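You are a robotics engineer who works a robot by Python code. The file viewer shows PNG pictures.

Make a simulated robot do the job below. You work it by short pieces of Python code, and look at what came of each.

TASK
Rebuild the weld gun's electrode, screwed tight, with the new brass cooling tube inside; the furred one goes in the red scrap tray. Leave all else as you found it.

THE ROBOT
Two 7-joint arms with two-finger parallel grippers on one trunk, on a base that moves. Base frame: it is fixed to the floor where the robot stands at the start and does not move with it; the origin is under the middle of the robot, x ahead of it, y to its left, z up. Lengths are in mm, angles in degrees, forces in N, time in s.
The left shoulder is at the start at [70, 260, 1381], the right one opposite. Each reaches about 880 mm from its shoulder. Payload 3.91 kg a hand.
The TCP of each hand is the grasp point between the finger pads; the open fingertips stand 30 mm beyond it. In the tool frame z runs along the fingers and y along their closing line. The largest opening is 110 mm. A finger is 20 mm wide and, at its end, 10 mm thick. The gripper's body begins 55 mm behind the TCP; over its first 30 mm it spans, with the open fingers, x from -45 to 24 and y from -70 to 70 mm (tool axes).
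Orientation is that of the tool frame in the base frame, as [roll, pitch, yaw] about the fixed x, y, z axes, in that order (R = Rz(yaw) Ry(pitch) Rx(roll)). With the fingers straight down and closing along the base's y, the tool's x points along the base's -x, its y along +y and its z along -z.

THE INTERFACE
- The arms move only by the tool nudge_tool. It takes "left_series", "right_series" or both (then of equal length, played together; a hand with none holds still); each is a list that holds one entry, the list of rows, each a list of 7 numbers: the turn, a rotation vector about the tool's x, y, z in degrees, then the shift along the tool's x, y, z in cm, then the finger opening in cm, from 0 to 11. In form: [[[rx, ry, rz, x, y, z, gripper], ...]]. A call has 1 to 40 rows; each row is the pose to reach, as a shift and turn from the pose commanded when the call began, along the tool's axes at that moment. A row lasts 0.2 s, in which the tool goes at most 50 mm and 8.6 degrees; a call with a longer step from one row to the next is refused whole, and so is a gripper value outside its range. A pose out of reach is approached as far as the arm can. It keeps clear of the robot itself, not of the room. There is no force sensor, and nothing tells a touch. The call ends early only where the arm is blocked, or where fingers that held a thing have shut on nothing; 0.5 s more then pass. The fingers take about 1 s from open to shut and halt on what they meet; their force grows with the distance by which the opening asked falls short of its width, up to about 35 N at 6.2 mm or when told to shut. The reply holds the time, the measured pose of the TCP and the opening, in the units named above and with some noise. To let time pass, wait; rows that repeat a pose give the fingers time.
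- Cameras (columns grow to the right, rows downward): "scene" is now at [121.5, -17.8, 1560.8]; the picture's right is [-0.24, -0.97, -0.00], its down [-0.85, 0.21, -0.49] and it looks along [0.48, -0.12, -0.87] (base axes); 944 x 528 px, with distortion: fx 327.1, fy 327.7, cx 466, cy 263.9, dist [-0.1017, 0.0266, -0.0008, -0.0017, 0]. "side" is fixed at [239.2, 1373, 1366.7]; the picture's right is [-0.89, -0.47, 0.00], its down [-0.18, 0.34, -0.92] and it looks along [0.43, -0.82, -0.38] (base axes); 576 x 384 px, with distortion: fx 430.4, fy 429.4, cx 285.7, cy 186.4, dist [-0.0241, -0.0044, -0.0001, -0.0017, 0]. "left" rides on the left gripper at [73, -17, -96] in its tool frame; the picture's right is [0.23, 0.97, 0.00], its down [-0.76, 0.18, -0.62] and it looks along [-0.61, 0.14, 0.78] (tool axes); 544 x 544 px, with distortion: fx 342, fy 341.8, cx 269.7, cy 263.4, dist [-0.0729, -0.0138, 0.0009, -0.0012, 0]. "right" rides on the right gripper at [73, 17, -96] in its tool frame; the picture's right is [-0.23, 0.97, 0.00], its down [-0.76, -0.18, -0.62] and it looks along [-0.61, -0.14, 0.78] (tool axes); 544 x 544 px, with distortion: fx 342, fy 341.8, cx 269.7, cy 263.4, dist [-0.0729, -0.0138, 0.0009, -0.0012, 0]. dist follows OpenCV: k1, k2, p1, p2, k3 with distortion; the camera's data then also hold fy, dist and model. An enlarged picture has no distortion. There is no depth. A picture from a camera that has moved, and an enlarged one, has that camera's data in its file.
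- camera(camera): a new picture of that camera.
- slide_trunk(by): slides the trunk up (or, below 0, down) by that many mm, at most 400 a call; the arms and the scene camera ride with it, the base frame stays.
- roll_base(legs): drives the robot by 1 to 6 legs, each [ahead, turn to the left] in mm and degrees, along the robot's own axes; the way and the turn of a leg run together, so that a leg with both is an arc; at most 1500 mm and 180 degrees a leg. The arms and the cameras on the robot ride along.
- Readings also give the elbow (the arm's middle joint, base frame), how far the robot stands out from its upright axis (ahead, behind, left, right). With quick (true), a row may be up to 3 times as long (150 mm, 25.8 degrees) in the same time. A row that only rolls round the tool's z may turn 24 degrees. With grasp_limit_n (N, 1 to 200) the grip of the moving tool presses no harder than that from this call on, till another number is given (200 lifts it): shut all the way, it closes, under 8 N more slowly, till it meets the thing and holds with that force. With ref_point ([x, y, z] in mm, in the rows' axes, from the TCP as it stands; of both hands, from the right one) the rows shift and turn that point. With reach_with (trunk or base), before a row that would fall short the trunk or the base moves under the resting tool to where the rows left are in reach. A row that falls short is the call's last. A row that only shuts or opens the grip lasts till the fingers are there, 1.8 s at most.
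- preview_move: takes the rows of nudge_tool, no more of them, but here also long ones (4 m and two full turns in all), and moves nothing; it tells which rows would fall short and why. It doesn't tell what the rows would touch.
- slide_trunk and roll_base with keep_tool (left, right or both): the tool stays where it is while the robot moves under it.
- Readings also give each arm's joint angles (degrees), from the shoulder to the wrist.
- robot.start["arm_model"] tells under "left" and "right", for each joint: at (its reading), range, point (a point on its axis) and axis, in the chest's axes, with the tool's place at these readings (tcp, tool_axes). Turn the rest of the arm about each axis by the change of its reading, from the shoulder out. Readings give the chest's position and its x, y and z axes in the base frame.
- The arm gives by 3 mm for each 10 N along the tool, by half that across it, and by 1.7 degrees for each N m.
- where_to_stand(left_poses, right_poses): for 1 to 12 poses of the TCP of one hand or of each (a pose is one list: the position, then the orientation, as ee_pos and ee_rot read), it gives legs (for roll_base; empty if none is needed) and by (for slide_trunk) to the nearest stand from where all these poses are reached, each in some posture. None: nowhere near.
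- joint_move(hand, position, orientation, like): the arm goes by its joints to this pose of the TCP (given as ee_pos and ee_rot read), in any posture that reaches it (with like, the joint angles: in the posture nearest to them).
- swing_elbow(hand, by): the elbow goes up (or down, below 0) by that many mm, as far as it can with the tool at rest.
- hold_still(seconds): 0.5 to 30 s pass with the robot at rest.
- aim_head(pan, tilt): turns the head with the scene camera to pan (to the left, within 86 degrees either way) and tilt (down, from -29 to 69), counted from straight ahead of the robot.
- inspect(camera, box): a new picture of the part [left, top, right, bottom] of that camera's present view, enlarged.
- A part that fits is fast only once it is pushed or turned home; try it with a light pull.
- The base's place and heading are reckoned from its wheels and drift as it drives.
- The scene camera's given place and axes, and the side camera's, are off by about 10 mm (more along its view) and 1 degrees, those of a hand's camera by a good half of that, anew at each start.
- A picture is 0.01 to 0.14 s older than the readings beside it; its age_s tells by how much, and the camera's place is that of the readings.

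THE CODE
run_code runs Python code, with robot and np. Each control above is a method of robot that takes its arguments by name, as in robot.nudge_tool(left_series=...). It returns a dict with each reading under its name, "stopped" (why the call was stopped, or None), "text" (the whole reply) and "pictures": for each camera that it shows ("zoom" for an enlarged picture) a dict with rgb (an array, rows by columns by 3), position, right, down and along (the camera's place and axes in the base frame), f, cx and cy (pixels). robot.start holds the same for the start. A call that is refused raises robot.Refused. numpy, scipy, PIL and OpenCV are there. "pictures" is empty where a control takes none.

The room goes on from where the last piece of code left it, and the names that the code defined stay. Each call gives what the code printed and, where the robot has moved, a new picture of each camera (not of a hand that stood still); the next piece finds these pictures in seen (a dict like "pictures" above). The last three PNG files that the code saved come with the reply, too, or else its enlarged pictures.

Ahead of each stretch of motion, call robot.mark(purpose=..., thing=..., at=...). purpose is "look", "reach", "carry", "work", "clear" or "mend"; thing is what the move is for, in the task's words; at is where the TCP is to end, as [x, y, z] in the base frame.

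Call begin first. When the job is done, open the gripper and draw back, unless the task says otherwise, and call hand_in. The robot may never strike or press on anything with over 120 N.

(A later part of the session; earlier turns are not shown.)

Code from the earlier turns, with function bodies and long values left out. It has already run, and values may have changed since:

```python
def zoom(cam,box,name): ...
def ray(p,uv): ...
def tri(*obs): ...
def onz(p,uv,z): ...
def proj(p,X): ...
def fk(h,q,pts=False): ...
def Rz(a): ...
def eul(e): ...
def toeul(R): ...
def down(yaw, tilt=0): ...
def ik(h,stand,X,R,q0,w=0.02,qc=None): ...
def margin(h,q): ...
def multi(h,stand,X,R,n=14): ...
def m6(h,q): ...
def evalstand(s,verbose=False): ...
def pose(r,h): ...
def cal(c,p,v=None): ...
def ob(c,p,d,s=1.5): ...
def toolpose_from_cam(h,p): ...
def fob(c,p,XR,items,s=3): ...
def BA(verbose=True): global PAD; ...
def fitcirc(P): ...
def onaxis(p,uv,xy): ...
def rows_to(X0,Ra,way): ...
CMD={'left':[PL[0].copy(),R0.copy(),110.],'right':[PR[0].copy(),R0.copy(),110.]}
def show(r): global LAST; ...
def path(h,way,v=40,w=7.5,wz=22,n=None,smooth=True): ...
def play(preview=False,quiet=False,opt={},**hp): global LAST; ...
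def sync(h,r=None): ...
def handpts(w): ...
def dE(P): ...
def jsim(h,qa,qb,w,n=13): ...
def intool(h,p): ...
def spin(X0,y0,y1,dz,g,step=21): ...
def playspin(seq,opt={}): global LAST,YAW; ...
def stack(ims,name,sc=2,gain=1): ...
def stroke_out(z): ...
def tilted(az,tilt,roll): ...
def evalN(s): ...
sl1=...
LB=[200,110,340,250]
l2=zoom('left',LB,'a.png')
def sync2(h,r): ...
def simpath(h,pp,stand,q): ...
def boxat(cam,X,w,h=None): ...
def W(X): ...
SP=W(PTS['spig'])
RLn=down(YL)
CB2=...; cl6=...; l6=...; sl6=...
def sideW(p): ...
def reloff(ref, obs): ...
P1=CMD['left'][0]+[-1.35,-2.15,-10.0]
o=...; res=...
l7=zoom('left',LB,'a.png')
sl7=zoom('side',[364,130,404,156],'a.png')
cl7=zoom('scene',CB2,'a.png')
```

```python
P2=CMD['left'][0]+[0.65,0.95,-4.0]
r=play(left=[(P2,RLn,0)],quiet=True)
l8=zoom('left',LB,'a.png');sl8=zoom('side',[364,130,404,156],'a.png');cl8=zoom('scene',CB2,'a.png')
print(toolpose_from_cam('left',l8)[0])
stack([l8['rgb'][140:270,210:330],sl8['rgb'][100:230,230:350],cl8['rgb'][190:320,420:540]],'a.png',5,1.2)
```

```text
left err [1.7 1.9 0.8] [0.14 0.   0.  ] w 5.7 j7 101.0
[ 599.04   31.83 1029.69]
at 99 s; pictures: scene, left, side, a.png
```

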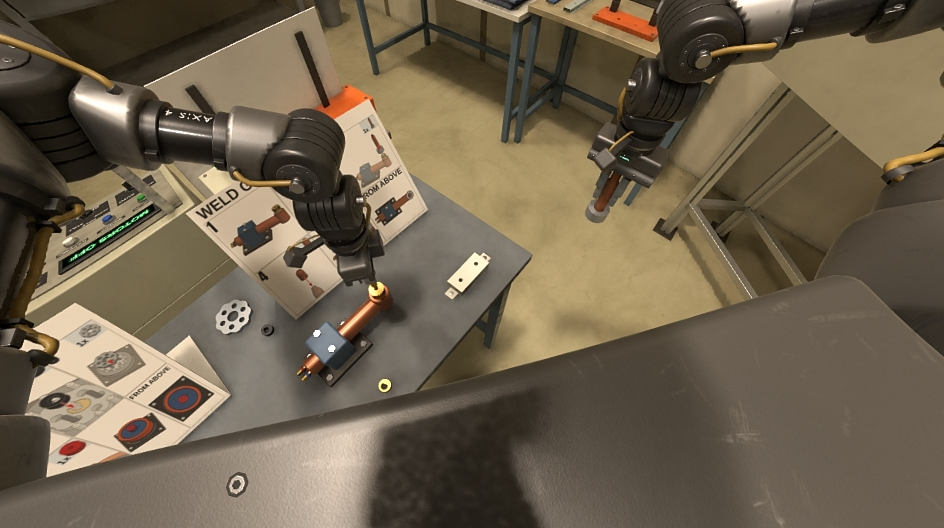

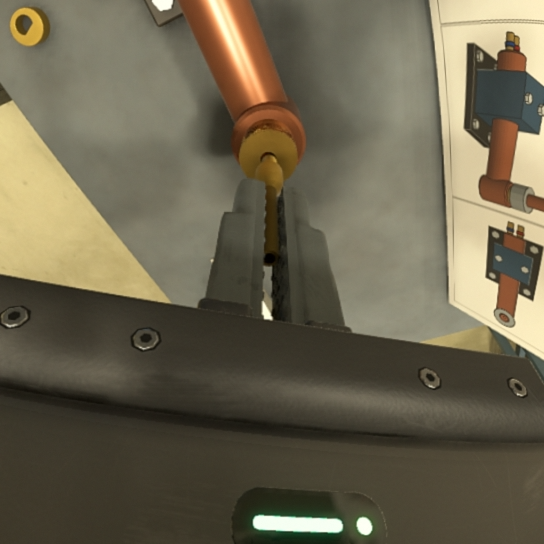

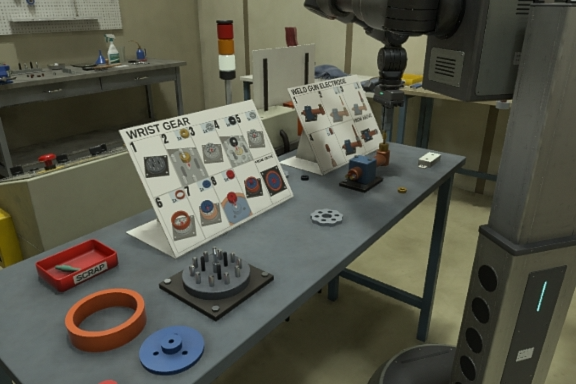

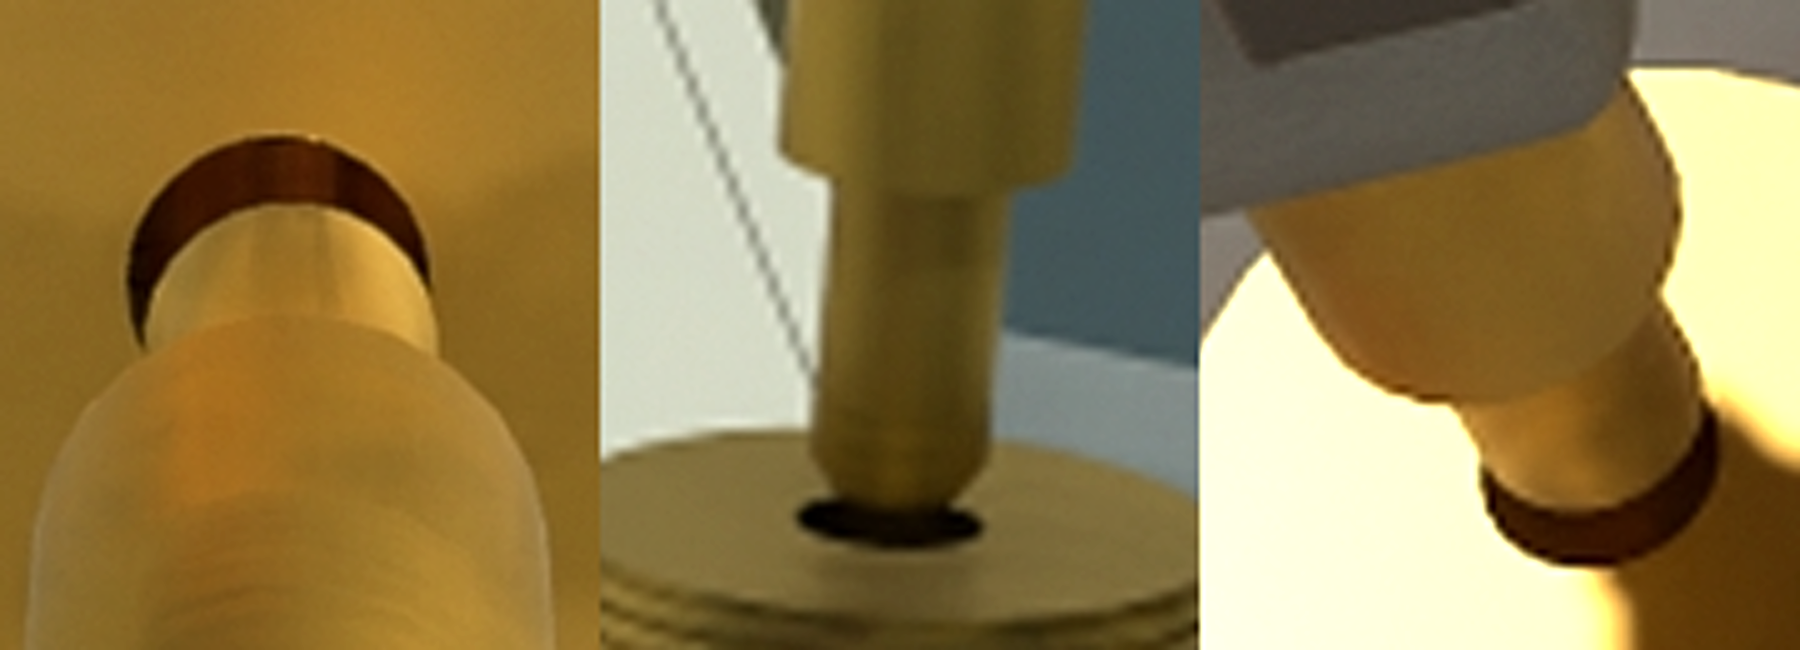

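```python
o,res=reloff(SP,[(sideW(sl8),(0,0),(2.2,-12),1),(cal('scene',cl8),(0,0),(-2,-10.4),1),(cal('left',l8),(0,0),(2.4,12.4),1)]);print(o,res)
P3=CMD['left'][0]-[o[0],o[1],0]
robot.mark(purpose='work',thing='new brass cooling tube',at=(P3-[0,0,17]).tolist())
r=play(left=[(P3-[0,0,z],RLn,0) for z in (2,5,8.5,12,15.5,18,20.5)],quiet=True)
l9=zoom('left',LB,'a.png');sl9=zoom('side',[364,130,404,156],'b.png');cl9=zoom('scene',CB2,'c.png')
print(toolpose_from_cam('left',l9)[0],CMD['left'][0])
stack([l2['rgb'],l9['rgb']],'a.png',1.5)
```

```text
[ 0.   -0.69  2.81] [-0.3 -0.6  0.5  0.6  0.3 -0.1]
left err [-1.4  1.   3.5] [ 0.14 -0.28 -0.  ] w 5.7 j7 99.7
[ 598.16   31.76 1013.55] [ 598.93   31.97 1009.5 ]
at 100 s; pictures: scene, left, side, b.png, c.png, a.png
```

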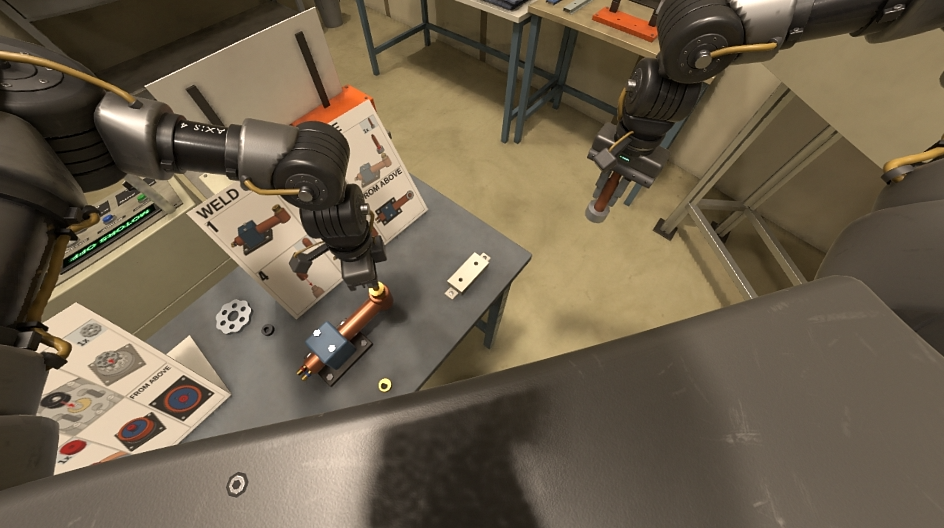

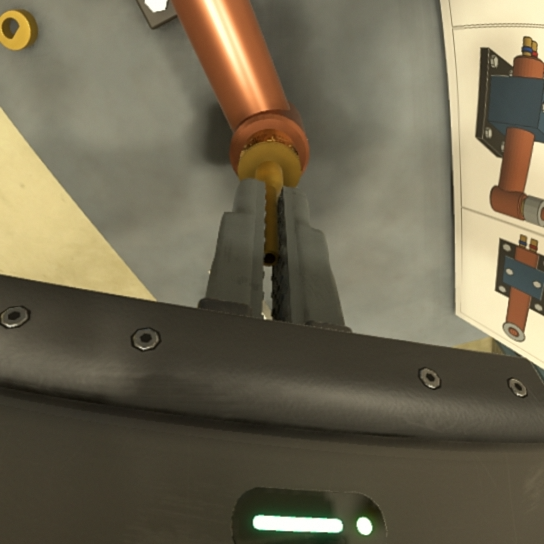

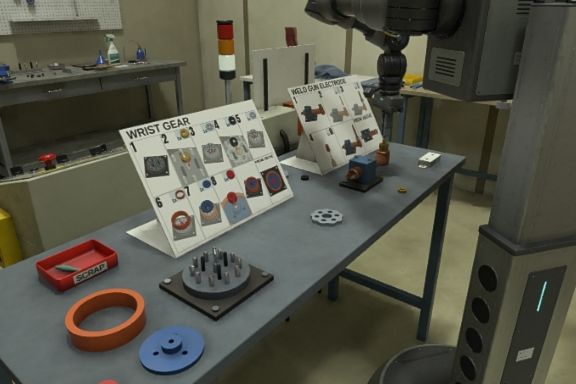

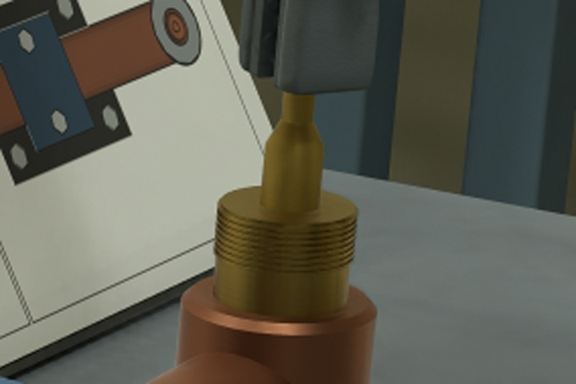

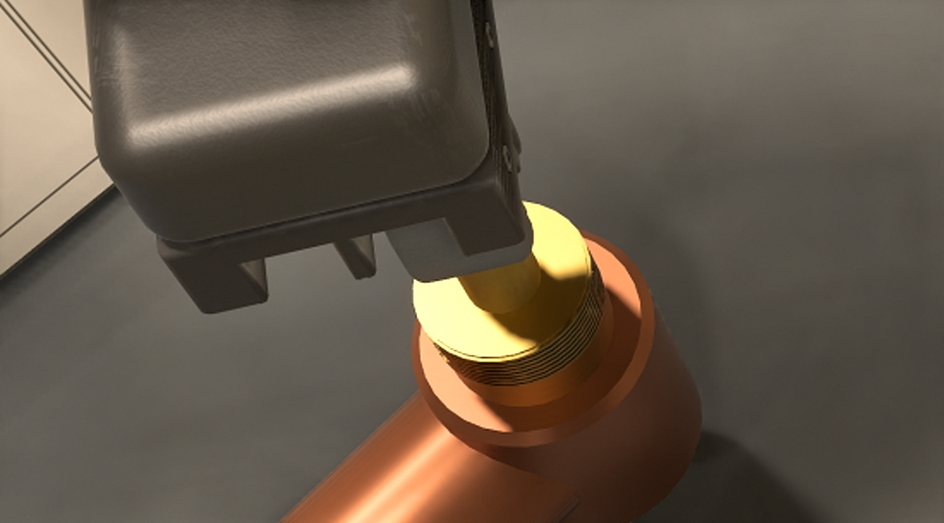

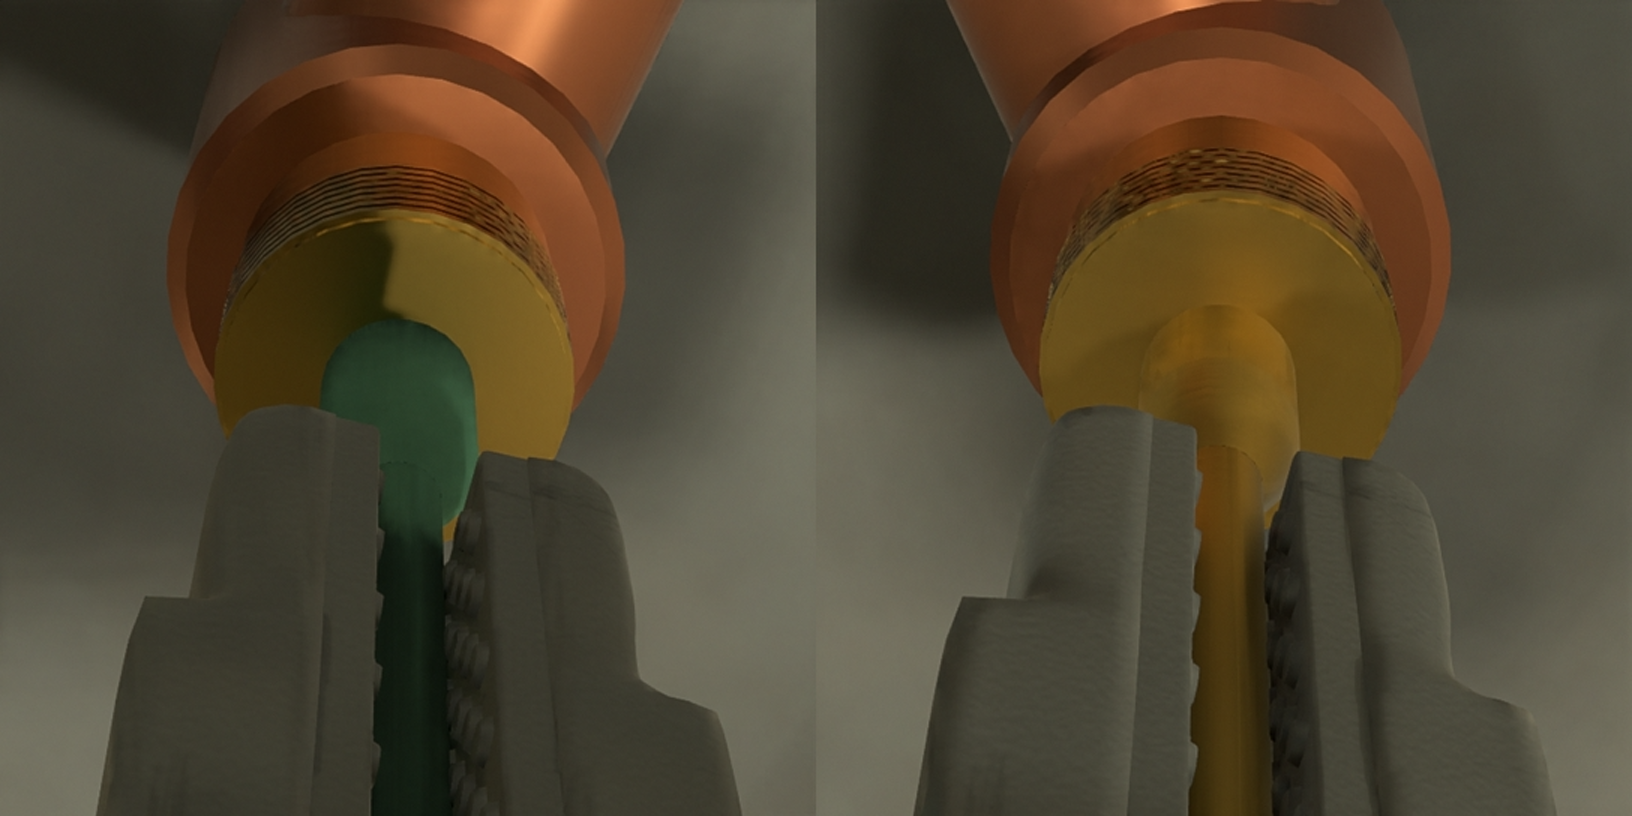

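```python
sa=zoom('side',[355,105,415,161],'a.png')
stack([sl1['rgb'][200:300,235:325],sa['rgb'][200:300,235:325]],'a.png',8,1.6)
Pp=CMD['left'][0].copy();Pp[2]=1014.6
r=play(left=[(Pp,RLn,0)],quiet=True)
sl10=zoom('side',[364,130,404,156],'b.png');l10=zoom('left',LB,'b.png');print(toolpose_from_cam('left',l10)[0])
stack([sl9['rgb'][70:240,220:370],sl10['rgb'][70:240,220:370]],'b.png',5,1.6)
```

```text
left err [-0.8  1.1  1.7] [ 0.14 -0.14 -0.1 ] w 5.7 j7 99.9
[ 598.31   32.49 1015.88]
at 101 s; pictures: scene, side, a.png, b.png
```

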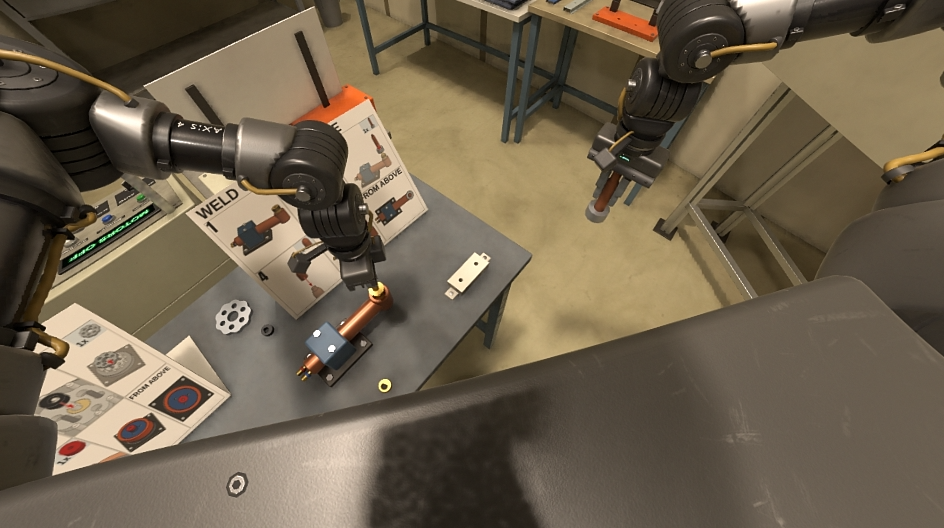

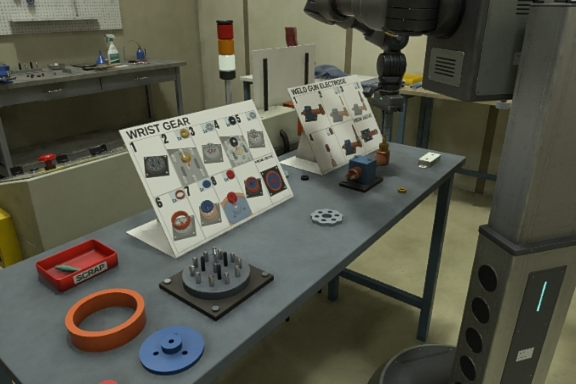

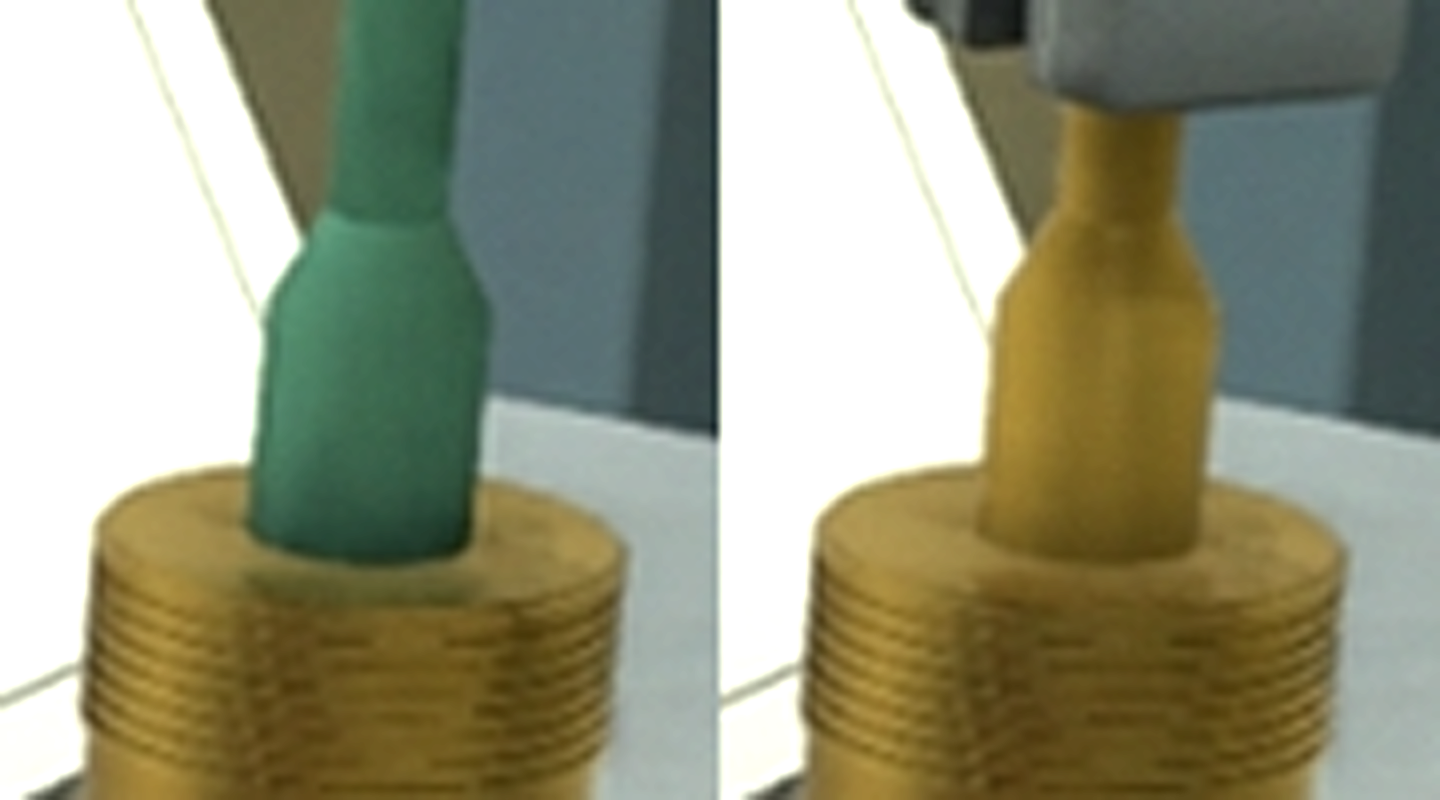

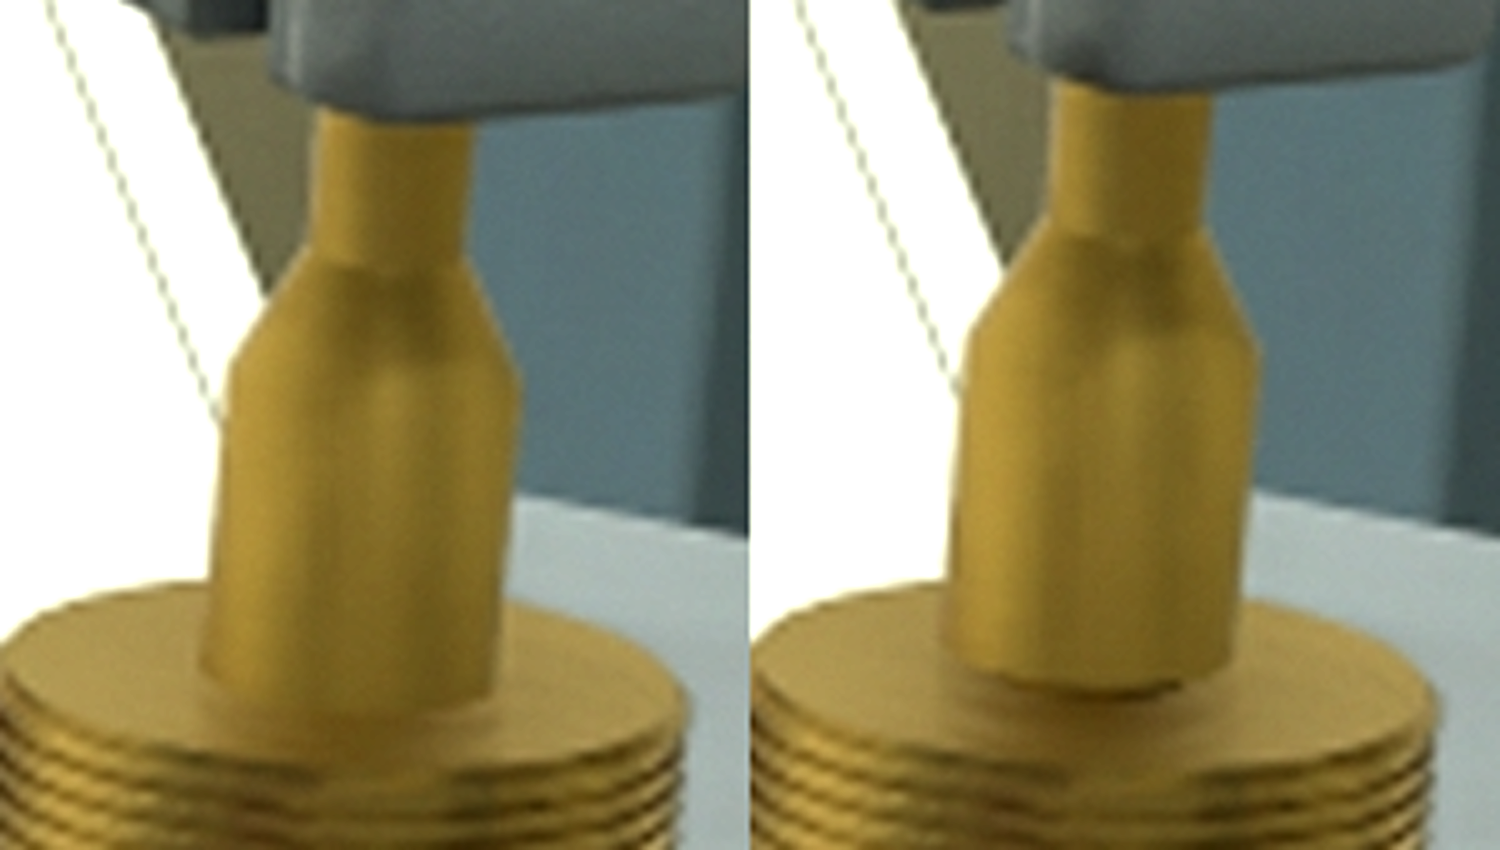

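```python
Pq=CMD['left'][0].copy()
r=play(left=[(np.r_[Pq[:2],z],RLn,0) for z in (1021,1029)],quiet=True)
l8=zoom('left',LB,'a.png');sl8=zoom('side',[364,130,404,156],'a.png');cl8=zoom('scene',CB2,'a.png')
print(toolpose_from_cam('left',l8)[0])
stack([l8['rgb'][140:270,210:330],sl8['rgb'][100:230,230:350],cl8['rgb'][190:320,420:540]],'a.png',5,1.2)
```

```text
left err [0.4 1.9 1.5] [ 0.14 -0.14 -0.1 ] w 5.7 j7 100.9
[ 597.97   32.03 1030.76]
at 102 s; pictures: scene, left, side, a.png
```

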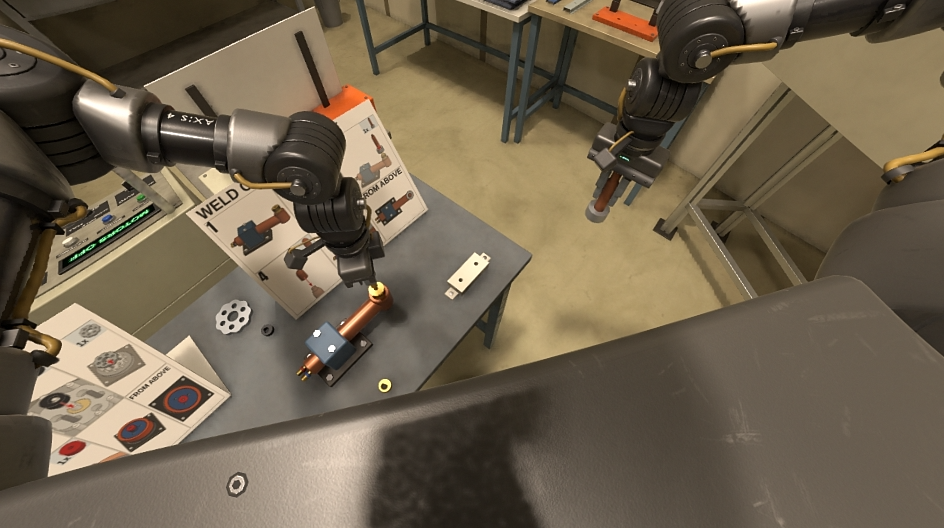

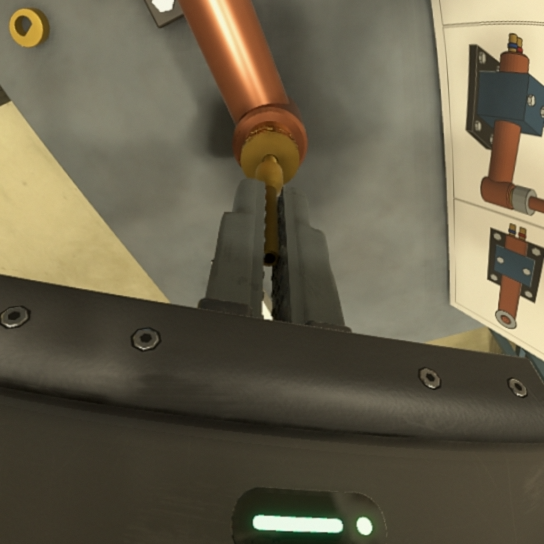

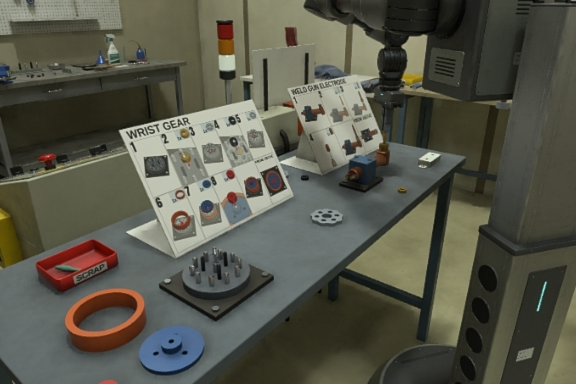

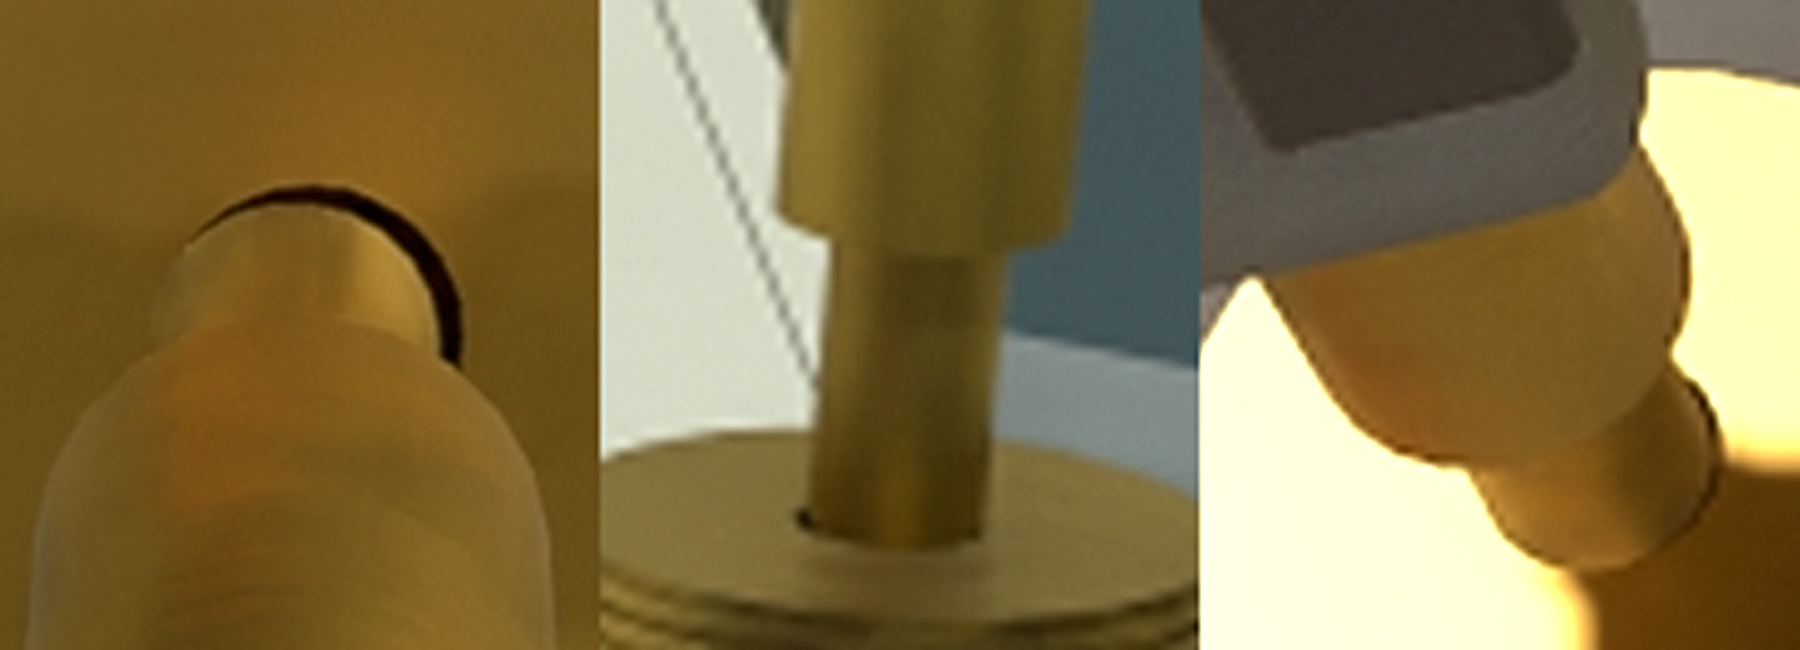

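```python
Pq=CMD['left'][0]+[0.4,-0.15,0]
r=play(left=[(np.r_[Pq[:2],z],RLn,0) for z in (1025,1020,1015,1011,1007,1003.5)],quiet=True)
sl11=zoom('side',[364,130,404,156],'b.png');l11=zoom('left',LB,'b.png');print(toolpose_from_cam('left',l11)[0])
stack([sl9['rgb'][70:240,200:380],sl11['rgb'][70:240,200:380]],'a.png',5,1.6)
stack([l9['rgb'],l11['rgb']],'b.png',1.5)
```

```text
left err [-1.1  0.9 11.1] [ 0.14 -0.42  0.1 ] w 5.7 j7 99.7
[ 598.03   32.   1013.88]
at 103 s; pictures: scene, left, side, a.png, b.png
```

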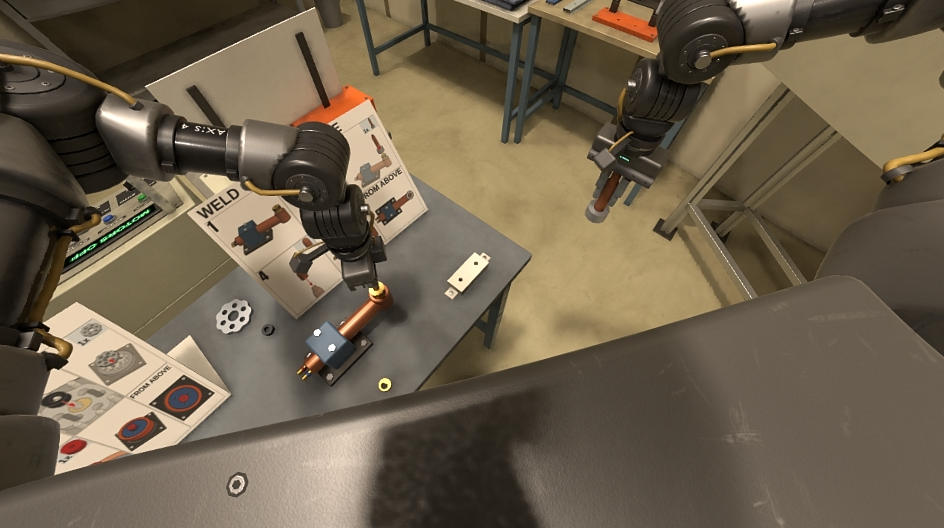

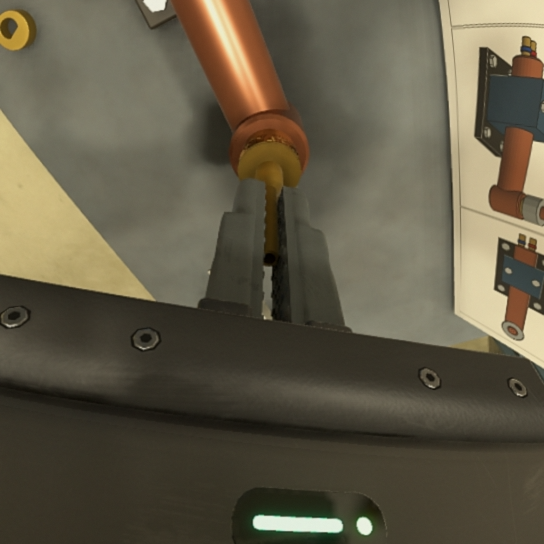

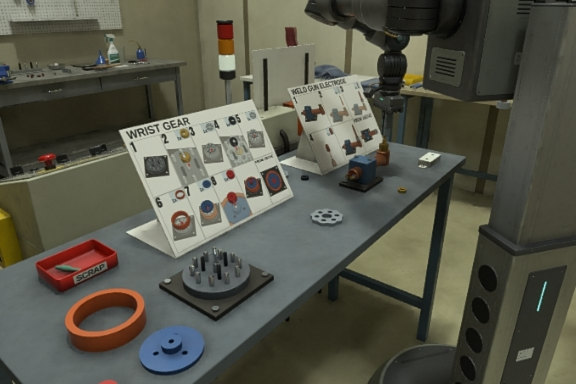

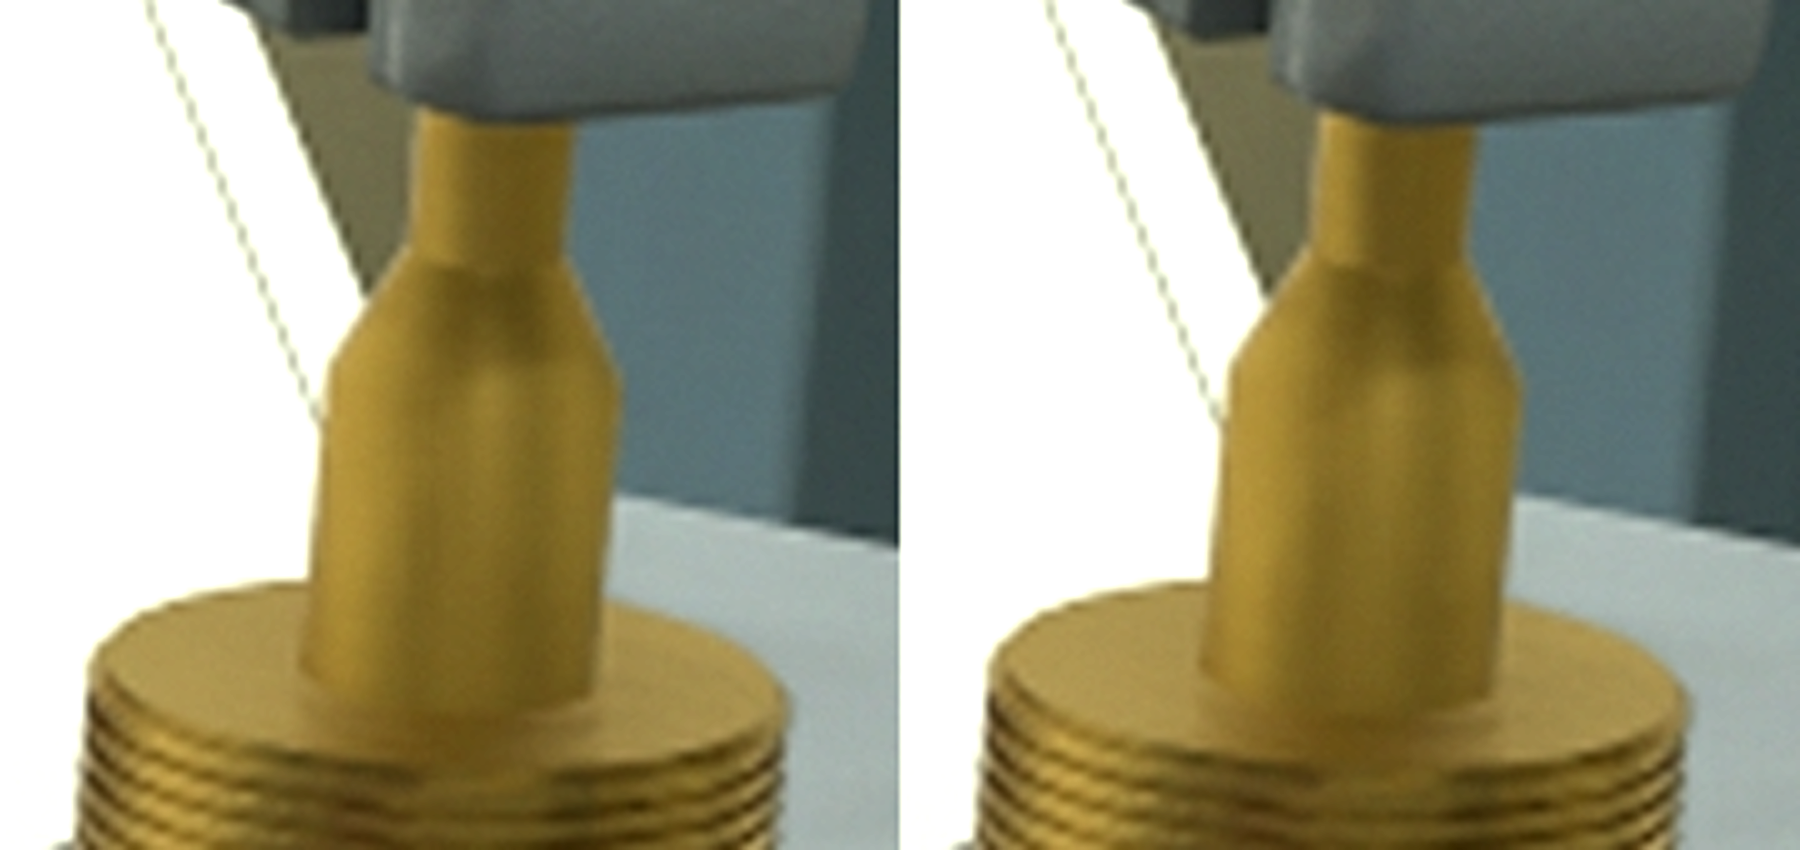

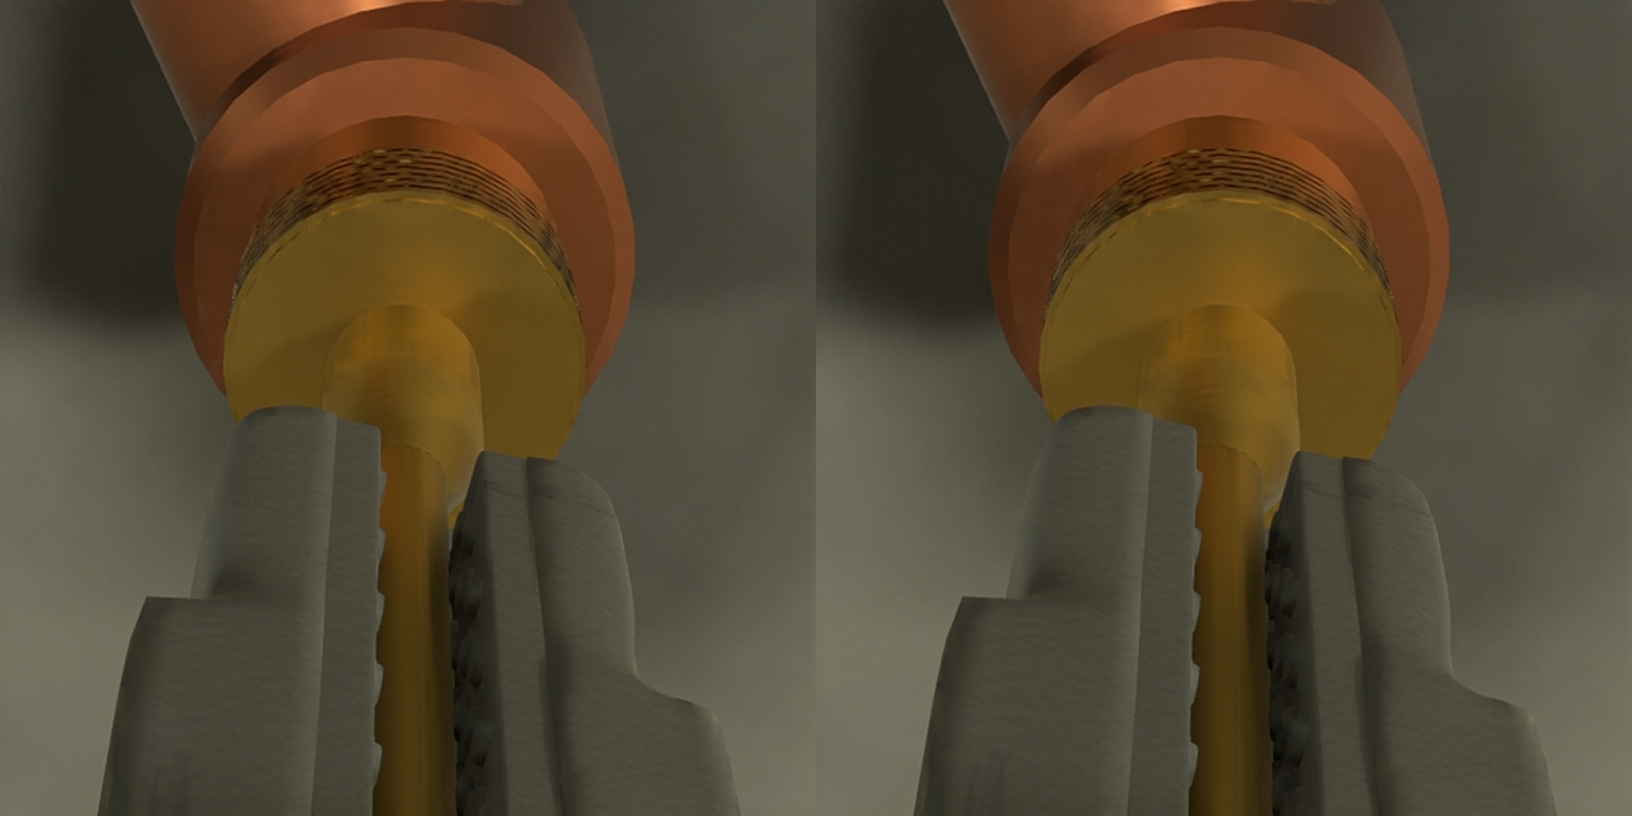

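```python
r=play(left=[(np.r_[Pq[:2],1012.3],RLn,0)],quiet=True)
r=play(left=[(np.r_[Pq[:2],z],RLn,0) for z in (1012.3,1012.5,1014,1016)],quiet=True,opt=dict(grasp_limit_n=1))
sl12=zoom('side',[364,130,404,156],'b.png')
stack([sl11['rgb'][60:240,200:380],sl12['rgb'][60:240,200:380]],'b.png',5,1.6)
```

```text
left err [-1.   0.6  2.1] [ 0.07 -0.21  0.1 ] w 5.7 j7 99.8
left err [-0.6  0.5  0.3] [-0.07  0.21  0.2 ] w 6.8 j7 99.5
at 105 s; pictures: scene, side, b.png
```

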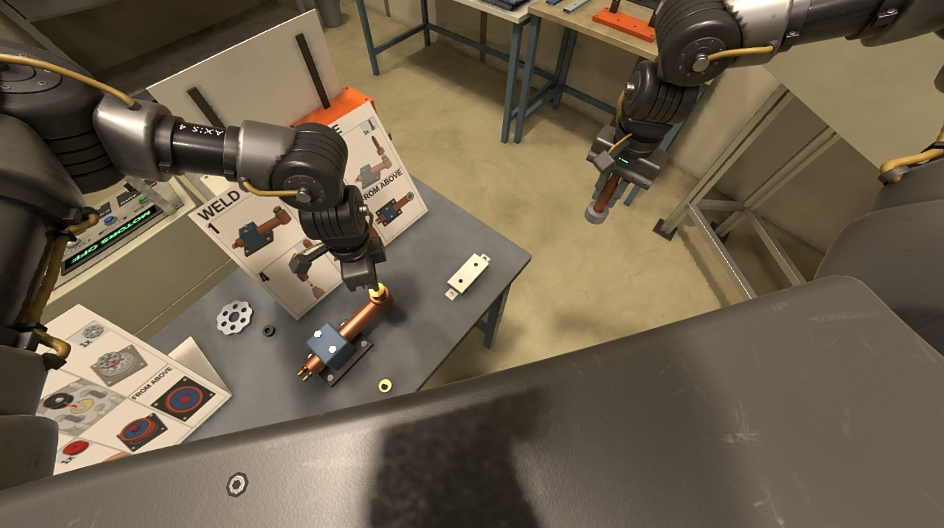

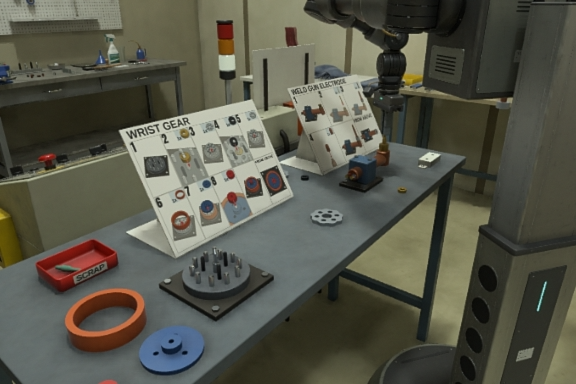

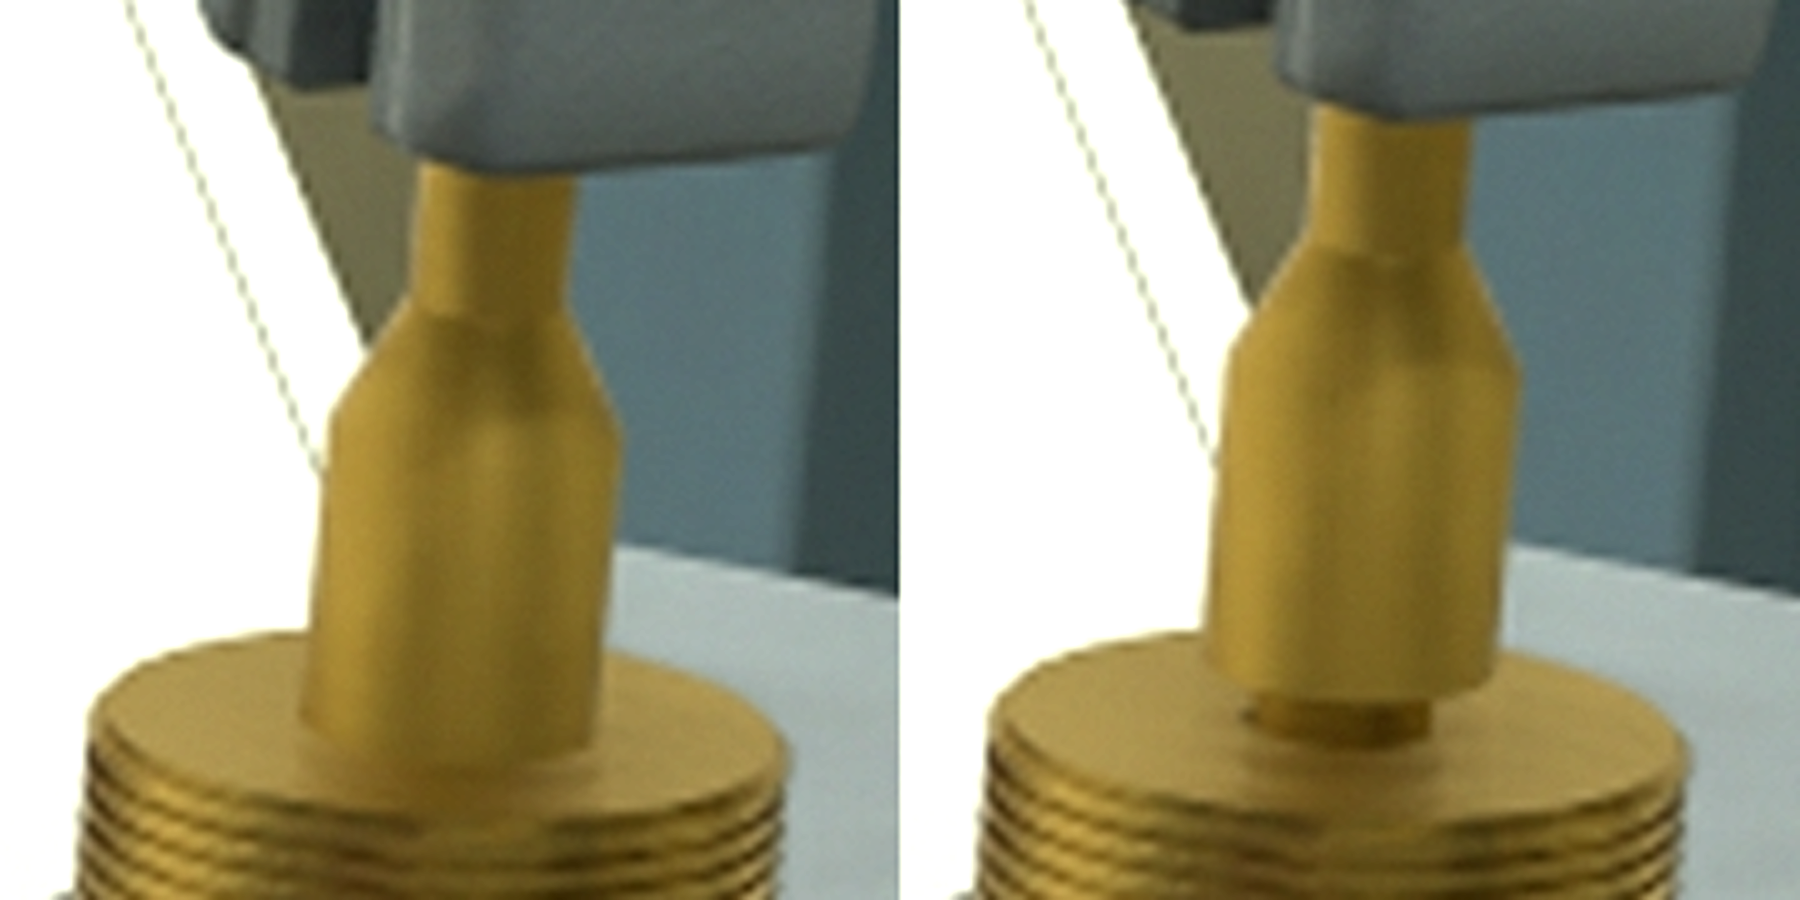

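```python
Ps=np.r_[Pq[:2]+[0.2,0.1],1011.8]
r=play(left=[(Ps,RLn,0)],quiet=True,opt=dict(grasp_limit_n=200))
robot.mark(purpose='clear',thing='new brass cooling tube',at=[745,250,1110])
r=play(left=[(Ps,RLn,24)]+[(Ps+[0,0,z],RLn,24) for z in (15,38,60)],quiet=True)
sb=zoom('side',[355,105,415,161],'a.png');l13=zoom('left',[195,65,365,235],'b.png')
stack([sl1['rgb'][110:310,235:335],sb['rgb'][110:310,235:335]],'a.png',5,1.6)
stN=(231.3,274.5,-45.8,1373)
for yw in (255,265,275):
  for z in (1118,1020): print(yw,z,ik('right',stN,[599.5,32,z],down(yw),np.array([100,-10,-125,70,-60,20,-150.]),w=.01)[:2])
```

```text
left err [-1.6 -0.4  1.2] [0.07 0.21 0.1 ] w 5.7 j7 99.1
left err [-0.9  1.8  1.5] [-0.    0.14  0.1 ] w 23.6 j7 102.9
255 1118 (array([ 106.45,  -15.53, -109.39,   89.72,  -66.14,   15.94, -104.89]), np.float64(0.006040953479639927))
255 1020 (array([  91.36,  -16.45, -111.49,   82.59,  -68.44,    4.05, -111.21]), np.float64(0.007229029407010248))
265 1118 (array([ 106.49,  -15.54, -109.45,   89.73,  -66.07,   15.98, -114.86]), np.float64(0.006041682745727852))
265 1020 (array([  91.37,  -16.45, -111.49,   82.6 ,  -68.43,    4.05, -121.21]), np.float64(0.00721748128296485))
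275 1118 (array([ 106.62,  -15.58, -109.62,   89.78,  -65.84,   16.08, -124.77]), np.float64(0.00606904924981055))
275 1020 (array([  91.6 ,  -16.53, -111.83,   82.69,  -68.05,    4.29, -131.03]), np.float64(0.0073248600431079685))
at 107 s; pictures: scene, left, side, b.png, a.png
```

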